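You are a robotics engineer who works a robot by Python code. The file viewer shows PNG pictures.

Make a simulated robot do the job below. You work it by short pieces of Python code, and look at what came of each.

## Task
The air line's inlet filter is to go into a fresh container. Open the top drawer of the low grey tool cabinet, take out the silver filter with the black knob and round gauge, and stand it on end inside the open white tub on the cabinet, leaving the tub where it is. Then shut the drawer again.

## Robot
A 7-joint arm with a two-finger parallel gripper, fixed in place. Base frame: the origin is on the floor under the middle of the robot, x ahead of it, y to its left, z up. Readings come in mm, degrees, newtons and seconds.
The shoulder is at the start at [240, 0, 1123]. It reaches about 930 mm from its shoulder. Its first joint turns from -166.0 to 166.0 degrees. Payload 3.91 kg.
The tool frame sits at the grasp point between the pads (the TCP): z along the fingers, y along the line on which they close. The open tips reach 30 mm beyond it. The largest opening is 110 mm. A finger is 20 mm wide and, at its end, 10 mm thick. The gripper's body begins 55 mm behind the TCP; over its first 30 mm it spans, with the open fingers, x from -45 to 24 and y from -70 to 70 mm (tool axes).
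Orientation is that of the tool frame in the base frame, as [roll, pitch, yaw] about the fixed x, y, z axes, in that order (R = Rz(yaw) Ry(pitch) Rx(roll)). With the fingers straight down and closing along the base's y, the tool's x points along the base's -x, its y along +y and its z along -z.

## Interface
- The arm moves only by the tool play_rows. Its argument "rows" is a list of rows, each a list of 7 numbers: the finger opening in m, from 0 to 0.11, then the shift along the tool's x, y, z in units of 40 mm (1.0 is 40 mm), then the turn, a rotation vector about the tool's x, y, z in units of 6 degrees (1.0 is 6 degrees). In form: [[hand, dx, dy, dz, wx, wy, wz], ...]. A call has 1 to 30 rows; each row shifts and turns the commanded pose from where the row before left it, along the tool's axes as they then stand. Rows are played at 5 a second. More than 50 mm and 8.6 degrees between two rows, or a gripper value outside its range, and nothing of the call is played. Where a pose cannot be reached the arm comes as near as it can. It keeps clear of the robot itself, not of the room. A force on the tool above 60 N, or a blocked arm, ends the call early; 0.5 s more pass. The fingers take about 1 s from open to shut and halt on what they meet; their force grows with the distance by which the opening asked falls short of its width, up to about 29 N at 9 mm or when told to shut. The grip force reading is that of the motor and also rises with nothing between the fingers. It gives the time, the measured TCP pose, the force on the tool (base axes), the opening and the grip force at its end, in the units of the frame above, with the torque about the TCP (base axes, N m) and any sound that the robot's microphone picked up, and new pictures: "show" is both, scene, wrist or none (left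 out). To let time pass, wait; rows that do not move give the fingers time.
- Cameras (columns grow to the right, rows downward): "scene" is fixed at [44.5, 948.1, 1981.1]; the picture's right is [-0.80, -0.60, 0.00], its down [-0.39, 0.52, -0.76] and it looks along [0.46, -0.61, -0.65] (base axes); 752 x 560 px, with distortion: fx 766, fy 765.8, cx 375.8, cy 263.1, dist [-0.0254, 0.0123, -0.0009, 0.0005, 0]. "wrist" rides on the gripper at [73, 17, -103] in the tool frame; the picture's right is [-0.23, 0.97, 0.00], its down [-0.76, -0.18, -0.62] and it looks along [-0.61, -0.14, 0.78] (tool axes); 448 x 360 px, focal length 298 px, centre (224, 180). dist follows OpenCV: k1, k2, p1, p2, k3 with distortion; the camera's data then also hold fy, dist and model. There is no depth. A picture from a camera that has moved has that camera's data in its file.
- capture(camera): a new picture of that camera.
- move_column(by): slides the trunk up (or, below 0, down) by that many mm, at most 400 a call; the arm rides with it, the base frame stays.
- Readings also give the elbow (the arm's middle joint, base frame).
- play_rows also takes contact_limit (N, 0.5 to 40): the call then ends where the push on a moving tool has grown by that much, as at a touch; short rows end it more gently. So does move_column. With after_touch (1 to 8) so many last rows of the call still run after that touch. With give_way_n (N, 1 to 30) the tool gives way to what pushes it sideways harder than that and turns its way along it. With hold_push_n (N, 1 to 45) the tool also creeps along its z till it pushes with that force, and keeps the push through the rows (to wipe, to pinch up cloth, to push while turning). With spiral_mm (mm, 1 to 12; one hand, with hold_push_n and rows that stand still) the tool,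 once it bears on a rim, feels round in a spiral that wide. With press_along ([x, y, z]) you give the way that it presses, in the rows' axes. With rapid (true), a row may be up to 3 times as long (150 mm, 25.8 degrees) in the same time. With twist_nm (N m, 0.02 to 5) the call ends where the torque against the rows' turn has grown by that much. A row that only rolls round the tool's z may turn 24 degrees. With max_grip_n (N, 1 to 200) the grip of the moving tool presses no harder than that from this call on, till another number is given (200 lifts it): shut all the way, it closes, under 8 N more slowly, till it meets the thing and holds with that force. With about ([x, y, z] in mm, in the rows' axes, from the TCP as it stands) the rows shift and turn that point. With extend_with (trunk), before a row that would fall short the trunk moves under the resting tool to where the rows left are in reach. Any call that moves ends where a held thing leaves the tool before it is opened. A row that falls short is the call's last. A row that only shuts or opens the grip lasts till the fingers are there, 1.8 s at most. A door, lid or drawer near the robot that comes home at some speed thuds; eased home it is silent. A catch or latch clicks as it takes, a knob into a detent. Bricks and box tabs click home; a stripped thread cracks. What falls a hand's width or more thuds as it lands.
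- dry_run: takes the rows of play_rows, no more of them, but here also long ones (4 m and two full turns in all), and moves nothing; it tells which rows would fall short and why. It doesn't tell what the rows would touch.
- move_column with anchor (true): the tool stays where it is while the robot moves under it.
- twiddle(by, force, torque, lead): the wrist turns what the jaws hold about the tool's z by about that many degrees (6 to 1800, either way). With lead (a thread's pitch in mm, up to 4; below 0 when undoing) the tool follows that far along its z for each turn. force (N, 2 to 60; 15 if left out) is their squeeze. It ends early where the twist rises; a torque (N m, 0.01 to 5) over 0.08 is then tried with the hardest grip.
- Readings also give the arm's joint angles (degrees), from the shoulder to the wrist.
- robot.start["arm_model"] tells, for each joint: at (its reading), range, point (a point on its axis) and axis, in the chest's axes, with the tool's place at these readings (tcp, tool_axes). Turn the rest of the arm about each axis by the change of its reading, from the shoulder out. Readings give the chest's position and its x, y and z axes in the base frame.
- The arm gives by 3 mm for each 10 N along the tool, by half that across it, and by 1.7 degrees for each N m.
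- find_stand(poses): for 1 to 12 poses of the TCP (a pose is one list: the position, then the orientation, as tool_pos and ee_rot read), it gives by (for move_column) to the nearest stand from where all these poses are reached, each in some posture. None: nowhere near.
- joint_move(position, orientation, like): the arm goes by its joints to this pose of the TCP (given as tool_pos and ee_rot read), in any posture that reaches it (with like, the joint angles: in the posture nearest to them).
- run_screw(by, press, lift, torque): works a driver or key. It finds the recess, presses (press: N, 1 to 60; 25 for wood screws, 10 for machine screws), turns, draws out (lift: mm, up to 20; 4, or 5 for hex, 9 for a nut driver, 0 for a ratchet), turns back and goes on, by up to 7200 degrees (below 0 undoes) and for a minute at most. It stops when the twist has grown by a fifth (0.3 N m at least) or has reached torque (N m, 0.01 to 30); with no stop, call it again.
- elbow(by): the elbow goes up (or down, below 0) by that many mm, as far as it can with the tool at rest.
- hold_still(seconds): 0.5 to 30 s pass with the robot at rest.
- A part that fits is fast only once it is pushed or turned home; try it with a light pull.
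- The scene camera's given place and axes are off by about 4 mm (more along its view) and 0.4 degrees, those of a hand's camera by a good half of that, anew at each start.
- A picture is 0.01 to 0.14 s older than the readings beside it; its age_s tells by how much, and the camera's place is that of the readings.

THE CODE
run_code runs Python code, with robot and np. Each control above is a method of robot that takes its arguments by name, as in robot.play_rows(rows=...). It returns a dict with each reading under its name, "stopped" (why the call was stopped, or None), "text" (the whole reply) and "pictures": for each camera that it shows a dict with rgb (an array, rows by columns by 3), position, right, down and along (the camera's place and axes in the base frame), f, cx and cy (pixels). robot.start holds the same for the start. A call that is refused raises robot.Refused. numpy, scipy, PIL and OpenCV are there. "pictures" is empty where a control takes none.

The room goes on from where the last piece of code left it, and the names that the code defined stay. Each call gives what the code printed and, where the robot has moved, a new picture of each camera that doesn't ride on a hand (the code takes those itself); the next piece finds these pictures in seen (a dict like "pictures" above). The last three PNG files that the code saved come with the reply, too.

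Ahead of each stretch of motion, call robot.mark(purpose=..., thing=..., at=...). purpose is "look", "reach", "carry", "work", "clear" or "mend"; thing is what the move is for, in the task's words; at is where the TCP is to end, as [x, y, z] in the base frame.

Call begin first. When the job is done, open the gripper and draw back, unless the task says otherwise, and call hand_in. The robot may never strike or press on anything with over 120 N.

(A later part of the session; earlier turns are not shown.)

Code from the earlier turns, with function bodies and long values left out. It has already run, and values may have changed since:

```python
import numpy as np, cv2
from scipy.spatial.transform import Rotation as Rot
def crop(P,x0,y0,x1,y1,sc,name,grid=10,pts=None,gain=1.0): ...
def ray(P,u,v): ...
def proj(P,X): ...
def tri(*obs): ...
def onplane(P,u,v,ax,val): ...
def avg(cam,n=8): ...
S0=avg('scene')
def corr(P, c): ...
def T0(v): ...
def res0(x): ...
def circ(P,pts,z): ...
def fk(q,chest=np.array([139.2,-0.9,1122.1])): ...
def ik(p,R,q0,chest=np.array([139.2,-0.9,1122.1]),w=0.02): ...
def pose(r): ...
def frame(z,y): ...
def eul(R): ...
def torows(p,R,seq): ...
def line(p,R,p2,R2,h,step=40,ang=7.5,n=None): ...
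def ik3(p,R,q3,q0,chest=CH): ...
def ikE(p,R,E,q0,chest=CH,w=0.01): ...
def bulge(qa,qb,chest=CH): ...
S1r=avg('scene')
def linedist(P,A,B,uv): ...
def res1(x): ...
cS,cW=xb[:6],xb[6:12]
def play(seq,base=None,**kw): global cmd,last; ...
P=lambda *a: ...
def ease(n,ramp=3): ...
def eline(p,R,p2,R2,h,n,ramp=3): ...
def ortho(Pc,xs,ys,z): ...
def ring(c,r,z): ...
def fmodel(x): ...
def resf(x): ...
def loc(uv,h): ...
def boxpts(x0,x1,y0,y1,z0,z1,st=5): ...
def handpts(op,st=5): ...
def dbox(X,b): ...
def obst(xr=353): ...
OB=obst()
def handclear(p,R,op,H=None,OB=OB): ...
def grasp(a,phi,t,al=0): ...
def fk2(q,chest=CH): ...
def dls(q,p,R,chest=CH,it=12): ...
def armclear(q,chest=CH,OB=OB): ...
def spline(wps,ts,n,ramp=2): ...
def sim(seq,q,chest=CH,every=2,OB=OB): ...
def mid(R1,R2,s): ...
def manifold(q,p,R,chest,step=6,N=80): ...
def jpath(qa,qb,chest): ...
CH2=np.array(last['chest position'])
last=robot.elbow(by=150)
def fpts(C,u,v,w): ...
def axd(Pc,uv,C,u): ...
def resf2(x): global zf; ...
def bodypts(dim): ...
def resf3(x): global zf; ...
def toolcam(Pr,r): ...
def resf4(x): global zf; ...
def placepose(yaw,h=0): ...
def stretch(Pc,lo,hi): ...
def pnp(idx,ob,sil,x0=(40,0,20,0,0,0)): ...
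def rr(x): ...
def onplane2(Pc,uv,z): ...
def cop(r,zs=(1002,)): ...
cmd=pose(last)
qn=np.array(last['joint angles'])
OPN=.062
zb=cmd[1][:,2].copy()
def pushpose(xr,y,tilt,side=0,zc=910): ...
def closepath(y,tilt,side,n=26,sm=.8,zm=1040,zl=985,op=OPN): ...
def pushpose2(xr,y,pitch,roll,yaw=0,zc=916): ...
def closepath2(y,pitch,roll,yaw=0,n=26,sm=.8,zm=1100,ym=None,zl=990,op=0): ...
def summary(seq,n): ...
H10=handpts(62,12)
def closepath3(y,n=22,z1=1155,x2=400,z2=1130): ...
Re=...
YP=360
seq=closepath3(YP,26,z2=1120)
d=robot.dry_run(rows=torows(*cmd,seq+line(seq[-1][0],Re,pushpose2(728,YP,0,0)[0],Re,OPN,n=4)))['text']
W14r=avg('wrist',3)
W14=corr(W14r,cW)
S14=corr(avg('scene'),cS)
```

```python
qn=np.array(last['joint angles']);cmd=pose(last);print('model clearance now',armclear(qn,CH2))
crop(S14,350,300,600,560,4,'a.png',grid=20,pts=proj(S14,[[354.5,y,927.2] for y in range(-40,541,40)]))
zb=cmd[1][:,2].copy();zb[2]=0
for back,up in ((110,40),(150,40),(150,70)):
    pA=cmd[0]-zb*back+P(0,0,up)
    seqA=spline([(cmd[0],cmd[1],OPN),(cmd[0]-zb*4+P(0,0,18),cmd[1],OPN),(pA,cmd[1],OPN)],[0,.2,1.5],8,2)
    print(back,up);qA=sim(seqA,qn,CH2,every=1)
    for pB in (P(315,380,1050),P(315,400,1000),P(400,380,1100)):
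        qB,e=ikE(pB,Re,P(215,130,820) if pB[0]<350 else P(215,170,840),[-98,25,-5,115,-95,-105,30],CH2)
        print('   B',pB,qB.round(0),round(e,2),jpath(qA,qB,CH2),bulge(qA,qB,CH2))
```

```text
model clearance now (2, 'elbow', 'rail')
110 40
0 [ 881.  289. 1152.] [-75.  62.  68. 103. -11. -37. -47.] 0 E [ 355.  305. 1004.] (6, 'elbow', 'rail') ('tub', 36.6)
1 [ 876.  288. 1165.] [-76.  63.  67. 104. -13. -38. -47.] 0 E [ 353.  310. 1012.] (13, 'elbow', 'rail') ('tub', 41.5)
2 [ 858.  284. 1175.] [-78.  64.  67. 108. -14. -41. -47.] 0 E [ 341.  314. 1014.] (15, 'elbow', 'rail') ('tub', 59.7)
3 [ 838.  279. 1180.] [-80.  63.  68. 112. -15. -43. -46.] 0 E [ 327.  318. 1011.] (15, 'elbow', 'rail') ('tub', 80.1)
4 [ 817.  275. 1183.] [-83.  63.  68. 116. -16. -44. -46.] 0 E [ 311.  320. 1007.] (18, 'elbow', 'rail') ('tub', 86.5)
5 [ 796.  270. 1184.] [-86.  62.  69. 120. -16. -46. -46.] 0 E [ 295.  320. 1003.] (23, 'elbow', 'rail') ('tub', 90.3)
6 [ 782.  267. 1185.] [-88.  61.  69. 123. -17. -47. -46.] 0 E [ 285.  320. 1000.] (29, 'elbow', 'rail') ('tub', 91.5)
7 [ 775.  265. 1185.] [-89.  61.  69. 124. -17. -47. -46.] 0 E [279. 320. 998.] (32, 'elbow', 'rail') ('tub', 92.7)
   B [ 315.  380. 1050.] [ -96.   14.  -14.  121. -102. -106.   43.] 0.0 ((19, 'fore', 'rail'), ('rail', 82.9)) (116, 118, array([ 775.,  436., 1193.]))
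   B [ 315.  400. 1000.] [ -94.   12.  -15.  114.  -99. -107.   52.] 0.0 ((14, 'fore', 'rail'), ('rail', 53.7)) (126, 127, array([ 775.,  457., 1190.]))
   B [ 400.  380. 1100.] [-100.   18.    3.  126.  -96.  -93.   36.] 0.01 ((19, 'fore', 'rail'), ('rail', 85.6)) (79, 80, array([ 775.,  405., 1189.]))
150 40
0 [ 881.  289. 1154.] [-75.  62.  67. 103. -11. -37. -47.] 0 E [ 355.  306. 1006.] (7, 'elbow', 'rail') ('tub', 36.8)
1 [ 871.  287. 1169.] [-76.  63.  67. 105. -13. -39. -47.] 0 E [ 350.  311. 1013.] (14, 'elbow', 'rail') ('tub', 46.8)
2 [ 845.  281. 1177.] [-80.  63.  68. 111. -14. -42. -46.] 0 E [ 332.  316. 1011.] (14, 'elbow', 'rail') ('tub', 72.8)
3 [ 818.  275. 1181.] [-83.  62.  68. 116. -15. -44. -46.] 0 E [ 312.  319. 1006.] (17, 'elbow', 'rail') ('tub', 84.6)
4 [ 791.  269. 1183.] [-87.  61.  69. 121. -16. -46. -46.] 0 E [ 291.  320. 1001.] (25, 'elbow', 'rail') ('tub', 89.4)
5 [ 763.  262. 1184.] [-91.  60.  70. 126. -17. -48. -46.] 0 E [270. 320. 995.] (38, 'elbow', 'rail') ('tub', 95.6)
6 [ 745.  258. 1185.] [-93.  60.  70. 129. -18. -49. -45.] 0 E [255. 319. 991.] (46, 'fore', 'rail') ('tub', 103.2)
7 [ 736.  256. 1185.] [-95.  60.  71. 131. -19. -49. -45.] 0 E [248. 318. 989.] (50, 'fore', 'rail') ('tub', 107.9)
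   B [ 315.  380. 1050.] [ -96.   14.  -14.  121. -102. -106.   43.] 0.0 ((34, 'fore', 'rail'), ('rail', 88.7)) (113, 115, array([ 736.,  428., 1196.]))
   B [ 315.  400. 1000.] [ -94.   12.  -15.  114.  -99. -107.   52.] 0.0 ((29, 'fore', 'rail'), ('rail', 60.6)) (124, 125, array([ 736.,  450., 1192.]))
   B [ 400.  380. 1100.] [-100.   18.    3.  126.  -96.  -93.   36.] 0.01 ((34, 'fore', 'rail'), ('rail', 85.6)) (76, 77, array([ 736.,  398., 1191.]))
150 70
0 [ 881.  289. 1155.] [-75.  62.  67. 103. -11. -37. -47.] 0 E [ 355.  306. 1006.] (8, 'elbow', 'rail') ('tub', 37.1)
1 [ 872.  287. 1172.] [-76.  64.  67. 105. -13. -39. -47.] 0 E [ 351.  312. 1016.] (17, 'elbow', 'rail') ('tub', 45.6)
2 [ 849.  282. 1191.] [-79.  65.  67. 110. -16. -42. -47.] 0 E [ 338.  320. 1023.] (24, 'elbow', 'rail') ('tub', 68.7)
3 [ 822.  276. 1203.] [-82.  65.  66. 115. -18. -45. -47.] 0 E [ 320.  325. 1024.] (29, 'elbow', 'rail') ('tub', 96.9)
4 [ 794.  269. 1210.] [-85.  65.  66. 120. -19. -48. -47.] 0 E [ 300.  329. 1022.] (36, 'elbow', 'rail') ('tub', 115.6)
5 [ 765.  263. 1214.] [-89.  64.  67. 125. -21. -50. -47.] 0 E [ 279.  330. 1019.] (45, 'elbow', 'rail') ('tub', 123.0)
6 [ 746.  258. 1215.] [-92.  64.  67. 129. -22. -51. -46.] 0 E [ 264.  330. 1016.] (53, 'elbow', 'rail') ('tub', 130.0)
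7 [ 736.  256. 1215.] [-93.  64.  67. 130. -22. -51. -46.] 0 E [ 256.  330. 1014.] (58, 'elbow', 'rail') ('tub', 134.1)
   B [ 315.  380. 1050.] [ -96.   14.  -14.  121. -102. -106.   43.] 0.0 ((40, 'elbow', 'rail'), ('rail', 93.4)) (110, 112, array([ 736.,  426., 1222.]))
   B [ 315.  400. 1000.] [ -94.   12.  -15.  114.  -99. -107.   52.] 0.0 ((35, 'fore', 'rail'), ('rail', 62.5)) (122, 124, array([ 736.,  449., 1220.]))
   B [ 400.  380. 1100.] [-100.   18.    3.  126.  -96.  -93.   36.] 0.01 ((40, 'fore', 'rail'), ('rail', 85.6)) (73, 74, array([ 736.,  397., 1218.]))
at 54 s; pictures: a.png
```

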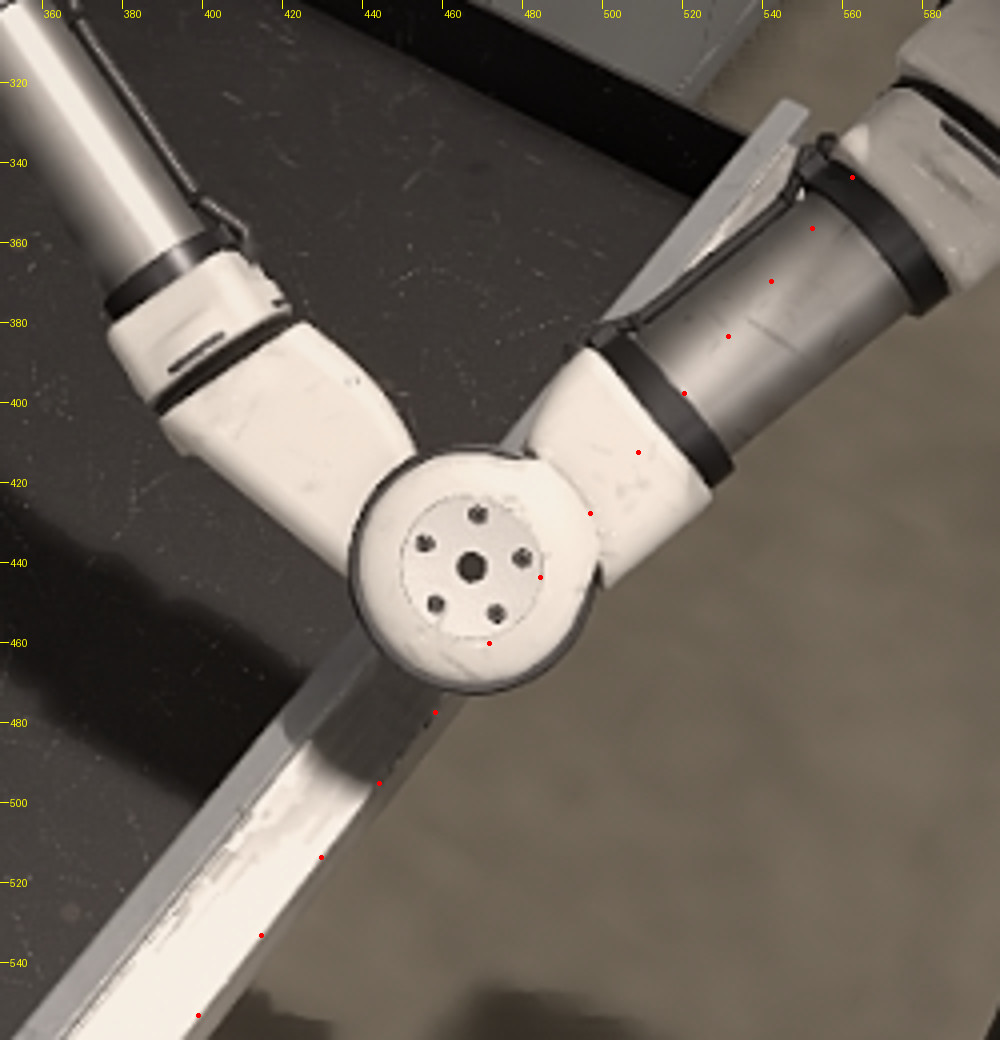

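```python
pA=P(705,268,1205)
seqA=spline([(cmd[0],cmd[1],OPN),(cmd[0]-zb*4+P(0,0,20),cmd[1],OPN),(cmd[0]-zb*70+P(0,0,55),cmd[1],OPN),(pA,mid(cmd[1],Re,.3),OPN)],[0,.2,.95,2.05],9,2)
d=robot.dry_run(rows=torows(*cmd,seqA))['text'];print(d);assert d.startswith('every')
qA=sim(seqA,qn,CH2,every=1);assert qA[0]>-104
robot.mark(purpose='clear',thing='filter',at=pA.tolist())
play(seqA)
qn=np.array(last['joint angles'])
for pB in (P(315,380,1050),P(312,370,1000),P(310,360,975)):
    qB,e=ikE(pB,Re,P(215,130,820),[-98,25,-5,115,-95,-105,30],CH2)
    print('   B',pB,qB.round(0),round(e,2),fk2(qB,CH2)[2][3].round(0),jpath(qn,qB,CH2),bulge(qn,qB,CH2))
S15=corr(avg('scene'),cS);crop(S15,160,190,280,340,7,'a.png',gain=1.3)
```

```text
every row is in reach
0 [ 881.  289. 1155.] [-75.  62.  67. 103. -11. -37. -47.] 0 E [ 355.  306. 1006.] (8, 'elbow', 'rail') ('tub', 36.8)
1 [ 873.  287. 1173.] [-76.  64.  67. 105. -13. -39. -47.] 0 E [ 352.  312. 1016.] (18, 'elbow', 'rail') ('tub', 44.6)
2 [ 849.  281. 1189.] [-79.  65.  67. 110. -15. -43. -47.] 0 E [ 338.  318. 1020.] (22, 'elbow', 'rail') ('tub', 68.4)
3 [ 822.  275. 1199.] [-82.  65.  67. 115. -17. -45. -47.] 0 E [ 319.  324. 1020.] (26, 'elbow', 'rail') ('tub', 96.9)
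4 [ 792.  272. 1202.] [-86.  64.  67. 120. -19. -46. -46.] 0 E [ 294.  327. 1017.] (35, 'elbow', 'rail') ('tub', 107.5)
5 [ 763.  270. 1204.] [-91.  64.  68. 125. -23. -46. -45.] 0 E [ 267.  330. 1016.] (52, 'elbow', 'rail') ('tub', 113.9)
6 [ 734.  268. 1205.] [-96.  64.  69. 129. -27. -45. -44.] 0 E [ 238.  331. 1016.] (75, 'elbow', 'rail') ('tub', 126.5)
7 [ 715.  268. 1205.] [-100.   64.   69.  131.  -29.  -44.  -43.] 0 E [ 217.  330. 1016.] (92, 'fore', 'rail') ('tub', 137.5)
8 [ 705.  268. 1205.] [-102.   64.   70.  132.  -31.  -44.  -42.] 0 E [ 206.  330. 1016.] (98, 'fore', 'rail') ('tub', 143.7)
time: 55.9
tool_pos: [705.7, 267.3, 1205.5]
ee_rot: [-0.7, 89.0, 8.4]
contact_force: [0.5, 0.3, 0.2]
wrist_torque: [-0.02, 0.0, 0.0]
width: 62.3
grip_force: 0.0
joint angles: [-101.3, 64.1, 69.3, 132.4, -30.6, -44.2, -42.0]
elbow: [209.0, 327.7, 1016.8]
joints allow a turn about the tool's z of: [140.0, -180.0]
trunk travel left (down, up): [-677.0, 6.0]
chest position: [139.8, 0.1, 1162.6]
chest axes: [[1.0, 0.0, 0.0], [0.0, 1.0, 0.0], [0.0, 0.0, 1.0]]
stops so far: 1
   B [ 315.  380. 1050.] [ -96.   14.  -14.  121. -102. -106.   43.] 0.0 [218. 121. 821.] ((62, 'elbow', 'rail'), ('rail', 100.5)) (112, 116, array([ 706.,  426., 1226.]))
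   B [ 312.  370. 1000.] [ -85.    9.  -27.  119. -100. -109.   50.] 0.01 [232.  88. 811.] ((41, 'elbow', 'rail'), ('rail', 63.0)) (128, 137, array([ 706.,  431., 1235.]))
   B [310. 360. 975.] [ -69.    6.  -44.  119.  -99. -111.   54.] 0.01 [241.  70. 807.] ((13, 'elbow', 'rail'), ('rail', 39.2)) (141, 158, array([ 706.,  429., 1254.]))
at 56 s; pictures: scene, a.png
```

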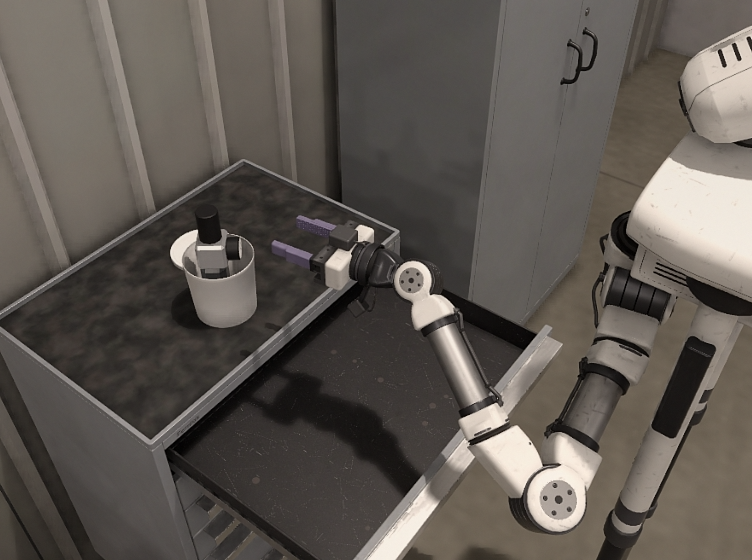

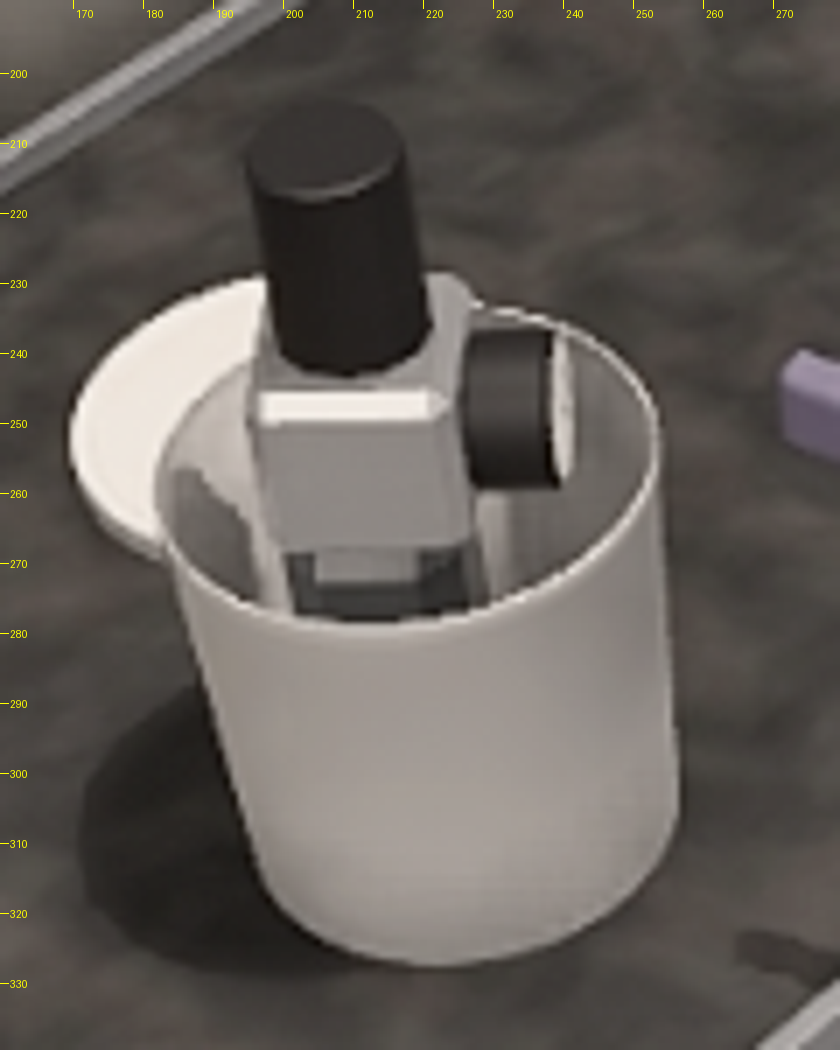

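```python
for YP,zB in ((380,1050),(420,1030),(450,1030)):
    pB=P(312,YP,zB);qB,e=ikE(pB,Re,P(220,150,830),[-98,25,-5,115,-95,-105,30],CH2)
    M=manifold(qB,pB,Re,CH2)
    print('B',pB,qB.round(0),round(e,2),fk2(qB,CH2)[2][3].round(0),jpath(qn,qB,CH2),bulge(qn,qB,CH2),'worst',M[-1].round(0),jpath(qn,M[-1],CH2))
    q=sim(line(pB,Re,pushpose2(338,YP,0,0)[0],Re,OPN,n=6),qB,CH2,every=2)
    for xr in range(353,729,25):
        q,e=dls(q,pushpose2(xr,YP,0,0)[0],Re,CH2)
        if (xr-353)%75==0:print('     ',xr,q.round(0),fk2(q,CH2)[2][3].round(0),armclear(q,CH2,obst(xr)))
```

```text
B [ 312.  380. 1050.] [ -88.   15.  -23.  121. -101. -109.   42.] 0.0 [230. 127. 823.] ((47, 'elbow', 'rail'), ('rail', 104.6)) (120, 125, array([ 706.,  426., 1238.])) worst [ -73.   18.  -41.  121.  -99. -114.   41.] ((14, 'elbow', 'rail'), ('rail', 110.6))
0 [ 311.  380. 1028.] [ -88.   13.  -23.  119. -101. -109.   46.] 0 E [230. 112. 818.] (66, 'upper', 'rail') ('rail', 90.4)
2 [310. 380. 983.] [ -88.    9.  -24.  116.  -99. -109.   54.] 0 E [229.  87. 811.] (66, 'upper', 'rail') ('rail', 46.8)
4 [309. 380. 938.] [ -88.    5.  -24.  112.  -98. -110.   61.] 0 E [229.  67. 806.] (67, 'upper', 'rail') ('rail', 14.3)
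5 [308. 380. 916.] [ -87.    4.  -23.  110.  -97. -110.   65.] 0 E [229.  59. 805.] (67, 'upper', 'rail') ('rail', 15.0)
      353 [ -86.    3.  -22.  110.  -97. -108.   65.] [230.  55. 804.] (67, 'upper', 'rail')
      428 [-80.   1. -17. 113. -93. -97.  66.] [237.  39. 802.] (142, 'upper', 'rail')
      503 [-75.   0. -11. 114. -88. -86.  66.] [243.  38. 802.] (173, 'wrist', 'rail')
      578 [-69.   2.  -6. 111. -84. -76.  66.] [255.  48. 803.] (173, 'wrist', 'rail')
      653 [-64.   6.  -1. 107. -80. -67.  65.] [272.  67. 808.] (173, 'wrist', 'rail')
      728 [-59.  12.   3. 100. -77. -59.  64.] [298.  92. 816.] (173, 'wrist', 'rail')
B [ 312.  420. 1030.] [ -93.   18.  -17.  112.  -99. -108.   48.] 0.0 [223. 142. 829.] ((55, 'elbow', 'rail'), ('rail', 92.7)) (125, 127, array([ 706.,  460., 1228.])) worst [ -75.   21.  -39.  112.  -94. -115.   47.] ((14, 'elbow', 'rail'), ('rail', 92.7))
0 [ 311.  420. 1011.] [ -93.   16.  -17.  111.  -98. -108.   51.] 0 E [223. 132. 825.] (71, 'upper', 'rail') ('rail', 73.9)
2 [310. 420. 973.] [ -93.   13.  -17.  108.  -97. -109.   57.] 0 E [224. 115. 819.] (70, 'upper', 'rail') ('rail', 37.3)
4 [309. 420. 935.] [ -93.   11.  -17.  105.  -96. -109.   63.] 0 E [225. 101. 815.] (70, 'upper', 'rail') ('rail', 14.3)
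5 [308. 420. 916.] [ -93.   10.  -17.  103.  -95. -109.   66.] 0 E [225.  95. 813.] (70, 'upper', 'rail') ('rail', 15.0)
      353 [ -91.    9.  -16.  103.  -95. -107.   67.] [228.  91. 812.] (69, 'upper', 'rail')
      428 [-85.   7. -12. 106. -92. -97.  67.] [239.  78. 808.] (140, 'elbow', 'rail')
      503 [-79.   7.  -7. 107. -88. -87.  67.] [250.  75. 808.] (173, 'wrist', 'rail')
      578 [-74.   8.  -3. 104. -84. -78.  67.] [263.  83. 810.] (173, 'wrist', 'rail')
      653 [-68.  12.   1. 100. -81. -69.  67.] [281. 100. 816.] (173, 'wrist', 'rail')
      728 [-63.  17.   5.  93. -79. -60.  67.] [307. 123. 828.] (173, 'wrist', 'rail')
B [ 312.  450. 1030.] [ -96.   21.  -13.  107.  -98. -107.   51.] 0.0 [215. 162. 839.] ((62, 'elbow', 'rail'), ('rail', 92.7)) (126, 127, array([ 706.,  483., 1222.])) worst [ -78.   25.  -35.  107.  -92. -114.   50.] ((21, 'elbow', 'rail'), ('rail', 92.7))
0 [ 311.  450. 1011.] [ -96.   20.  -13.  105.  -97. -107.   53.] 0 E [216. 154. 835.] (77, 'upper', 'rail') ('rail', 73.9)
2 [310. 450. 973.] [ -96.   17.  -13.  102.  -96. -108.   59.] 0 E [218. 138. 828.] (75, 'upper', 'rail') ('rail', 37.3)
4 [309. 450. 935.] [ -96.   15.  -13.   99.  -95. -108.   65.] 0 E [219. 126. 823.] (75, 'upper', 'rail') ('rail', 14.3)
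5 [308. 450. 916.] [ -96.   14.  -13.   97.  -94. -108.   68.] 0 E [219. 121. 821.] (74, 'upper', 'rail') ('rail', 15.0)
      353 [ -95.   14.  -12.   98.  -94. -107.   68.] [223. 117. 820.] (73, 'upper', 'rail')
      428 [-89.  11.  -8. 101. -91. -97.  68.] [237. 105. 815.] (138, 'elbow', 'rail')
      503 [-83.  11.  -4. 101. -88. -87.  68.] [251. 103. 815.] (173, 'wrist', 'rail')
      578 [-77.  13.  -0.  99. -85. -78.  68.] [266. 110. 818.] (173, 'wrist', 'rail')
      653 [-71.  16.   3.  94. -83. -69.  68.] [285. 126. 825.] (173, 'wrist', 'rail')
      728 [-65.  21.   6.  87. -82. -61.  69.] [312. 147. 839.] (173, 'wrist', 'rail')
at 56 s; pictures: none, as the robot has not moved
```

```python
YP=400;pB=P(312,YP,1040);qB,e=ikE(pB,Re,P(217,140,830),[-98,25,-5,115,-95,-105,30],CH2)
print(qB.round(0),jpath(qn,qB,CH2),bulge(qn,qB,CH2))
robot.mark(purpose='reach',thing='top drawer pull',at=[323,YP,916])
last=robot.joint_move(position=pB.tolist(),orientation=[0,90,0],like=qB.round(1).tolist());print(last['text'])
cmd=pose(last);qn=np.array(last['joint angles'])
```

```text
[ -94.   16.  -16.  117. -100. -107.   46.] ((59, 'elbow', 'rail'), ('rail', 97.4)) (119, 122, array([ 706.,  443., 1227.]))
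time: 59.0
tool_pos: [311.6, 400.7, 1039.6]
ee_rot: [-11.4, 89.9, -11.2]
contact_force: [0.6, 0.2, -0.5]
wrist_torque: [0.01, -0.03, 0.01]
width: 62.3
grip_force: 0.1
joint angles: [-93.1, 16.1, -17.4, 116.5, -100.4, -107.6, 45.6]
elbow: [220.3, 130.8, 827.0]
trunk travel left (down, up): [-677.0, 6.0]
chest position: [139.8, 0.1, 1162.8]
chest axes: [[1.0, 0.0, 0.0], [0.0, 1.0, 0.0], [0.0, 0.0, 1.0]]
stops so far: 1
at 59 s; pictures: scene
```

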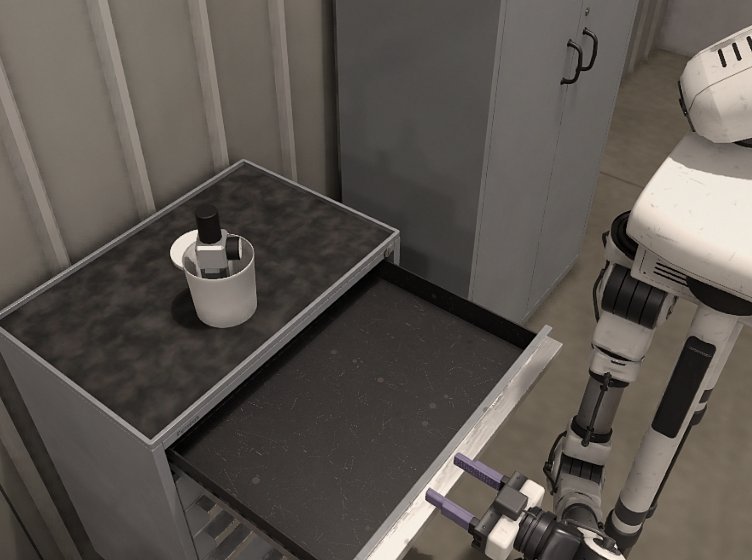

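```python
seq=eline(cmd[0],cmd[1],P(310,YP,918),Re,OPN,6,2)+[(P(315,YP,916),Re,OPN)]
d=robot.dry_run(rows=torows(*cmd,seq))['text'];print(d);assert d.startswith('every')
robot.mark(purpose='reach',thing='top drawer pull',at=[315,YP,916])
play(seq)
assert not last['stopped'] and np.linalg.norm(np.array(last['tool_pos'])-cmd[0])<4 and last['elbow'][0]<260
seq=eline(cmd[0],Re,P(682,YP,916),Re,OPN,22,5)
d=robot.dry_run(rows=torows(*cmd,seq))['text'];print(d);assert d.startswith('every')
robot.mark(purpose='work',thing='top drawer',at=[698,YP,916])
play(seq)
S16=corr(avg('scene',4),cS);crop(S16,135,330,335,530,5,'a.png',grid=20)
```

```text
every row is in reach
time: 60.8
tool_pos: [316.0, 398.2, 916.2]
ee_rot: [-10.7, 89.9, -10.6]
contact_force: [-0.6, -0.1, -0.3]
wrist_torque: [0.0, -0.05, 0.02]
width: 62.3
grip_force: 0.1
joint angles: [-91.0, 6.6, -18.3, 106.7, -96.0, -108.4, 65.7]
elbow: [227.0, 73.9, 807.2]
joints allow a turn about the tool's z of: [100.0, -230.0]
trunk travel left (down, up): [-677.0, 6.0]
chest position: [139.8, 0.1, 1162.8]
chest axes: [[1.0, 0.0, 0.0], [0.0, 1.0, 0.0], [0.0, 0.0, 1.0]]
stops so far: 1
every row is in reach
time: 65.7
tool_pos: [682.8, 396.9, 915.2]
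ee_rot: [20.0, 89.9, 19.9]
contact_force: [0.2, 0.2, 0.6]
wrist_torque: [0.01, 0.01, -0.01]
width: 62.3
grip_force: 0.1
joint angles: [-63.5, 12.9, 5.0, 98.3, -78.6, -60.5, 65.6]
elbow: [294.4, 100.6, 818.8]
joints allow a turn about the tool's z of: [100.0, -230.0]
trunk travel left (down, up): [-677.0, 6.0]
chest position: [139.7, 0.1, 1162.6]
chest axes: [[1.0, 0.0, 0.0001], [0.0, 1.0, 0.0], [-0.0001, 0.0, 1.0]]
stops so far: 1
at 66 s; pictures: scene, a.png
```

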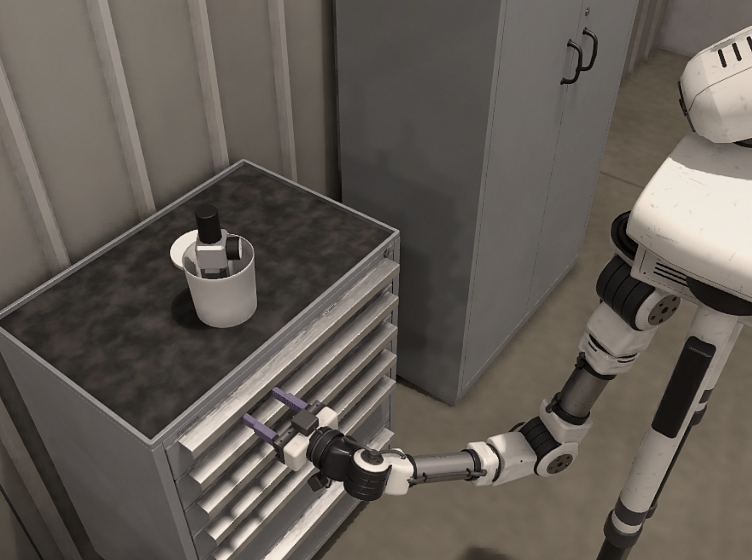

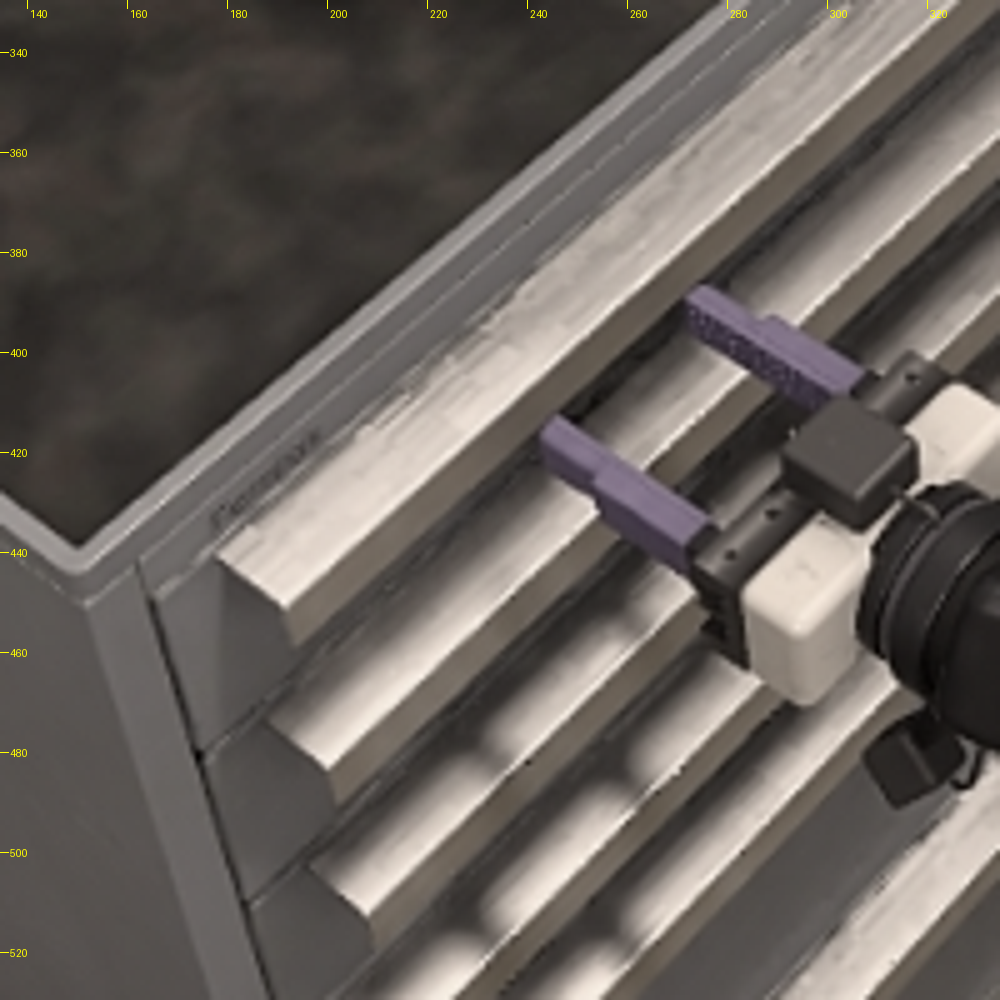

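```python
S16=corr(avg('scene'),cS)
def shift(a,b,box):
    x0,y0,x1,y1=box;A=a['rgb'][y0:y1,x0:x1].mean(2).astype(np.float32);B=b['rgb'][y0:y1,x0:x1].mean(2).astype(np.float32)
    return cv2.findTransformECC(A,B,np.eye(2,3,dtype=np.float32),cv2.MOTION_TRANSLATION)[1][:,2].round(2)
print('pull left end',shift(S0,S16,(172,432,202,460)),'right end',shift(S1r,S16,(380,256,402,276)),'tub',shift(S0,S16,(190,295,260,332)),'lid',shift(S0,S16,(163,232,186,268)),'filter since release',shift(S15,S16,(190,200,245,275)))
df=np.clip(128+2*(S16['rgb'].astype(int)-S0['rgb']),0,255).astype(np.uint8)
crop(df,130,190,420,530,3,'a.png',grid=20)
```

```text
pull left end [0.   0.02] right end [ 0.01 -0.01] tub [-0.01 -0.03] lid [-0.47  0.01] filter since release [-0.02  0.03]
at 66 s; pictures: a.png
```

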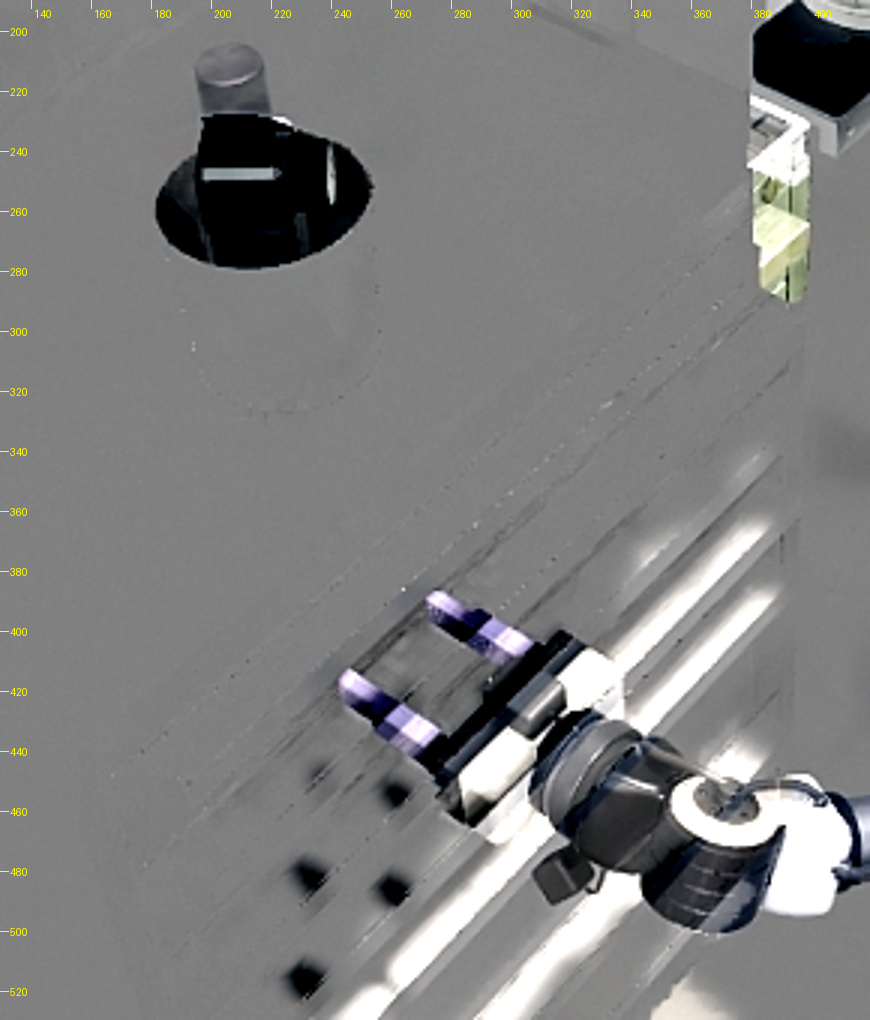

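```python
pe=P(570,YP,960);seq=eline(cmd[0],Re,pe,Re,.11,6,2)
d=robot.dry_run(rows=torows(*cmd,seq))['text'];print(d);assert d.startswith('every')
sim(seq,np.array(last['joint angles']),CH2,every=5,OB=obst(727))
robot.mark(purpose='clear',thing='top drawer',at=pe.tolist())
play(seq)
S17=corr(avg('scene'),cS);print(shift(S0,S17,(172,432,202,460)),shift(S15,S17,(190,200,245,275)))
```

```text
every row is in reach
0 [673. 400. 920.] [-64.  13.   5.  99. -79. -62.  65.] 0 E [292. 101. 818.] (197, 'wrist', 'rail') ('rail', 24.3)
5 [570. 400. 960.] [-72.   9.  -1. 111. -81. -75.  59.] 0 E [267.  85. 811.] (301, 'wrist', 'rail') ('rail', 128.9)
time: 67.3
tool_pos: [570.3, 397.3, 959.9]
ee_rot: [-149.6, 90.0, -149.6]
contact_force: [-1.3, 0.1, 0.0]
wrist_torque: [-0.01, 0.02, 0.0]
width: 109.9
grip_force: 0.0
joint angles: [-71.0, 8.6, -1.7, 111.4, -81.0, -75.3, 58.9]
elbow: [270.1, 83.1, 810.7]
joints allow a turn about the tool's z of: [110.0, -230.0]
trunk travel left (down, up): [-677.0, 6.0]
chest position: [139.8, 0.1, 1162.6]
chest axes: [[1.0, 0.0, 0.0], [0.0, 1.0, 0.0], [0.0, 0.0, 1.0]]
stops so far: 1
[0.   0.03] [-0.02  0.02]
at 67 s; pictures: scene
```

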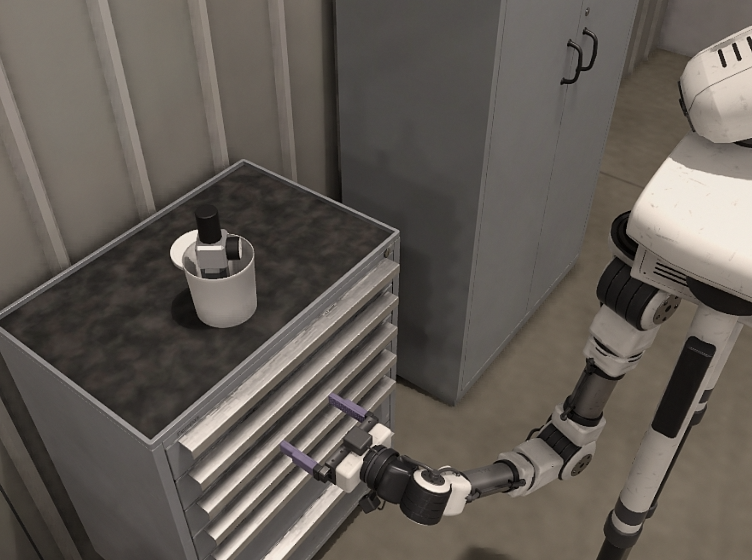

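Request:
hand_in()

```text
Handed in.
```

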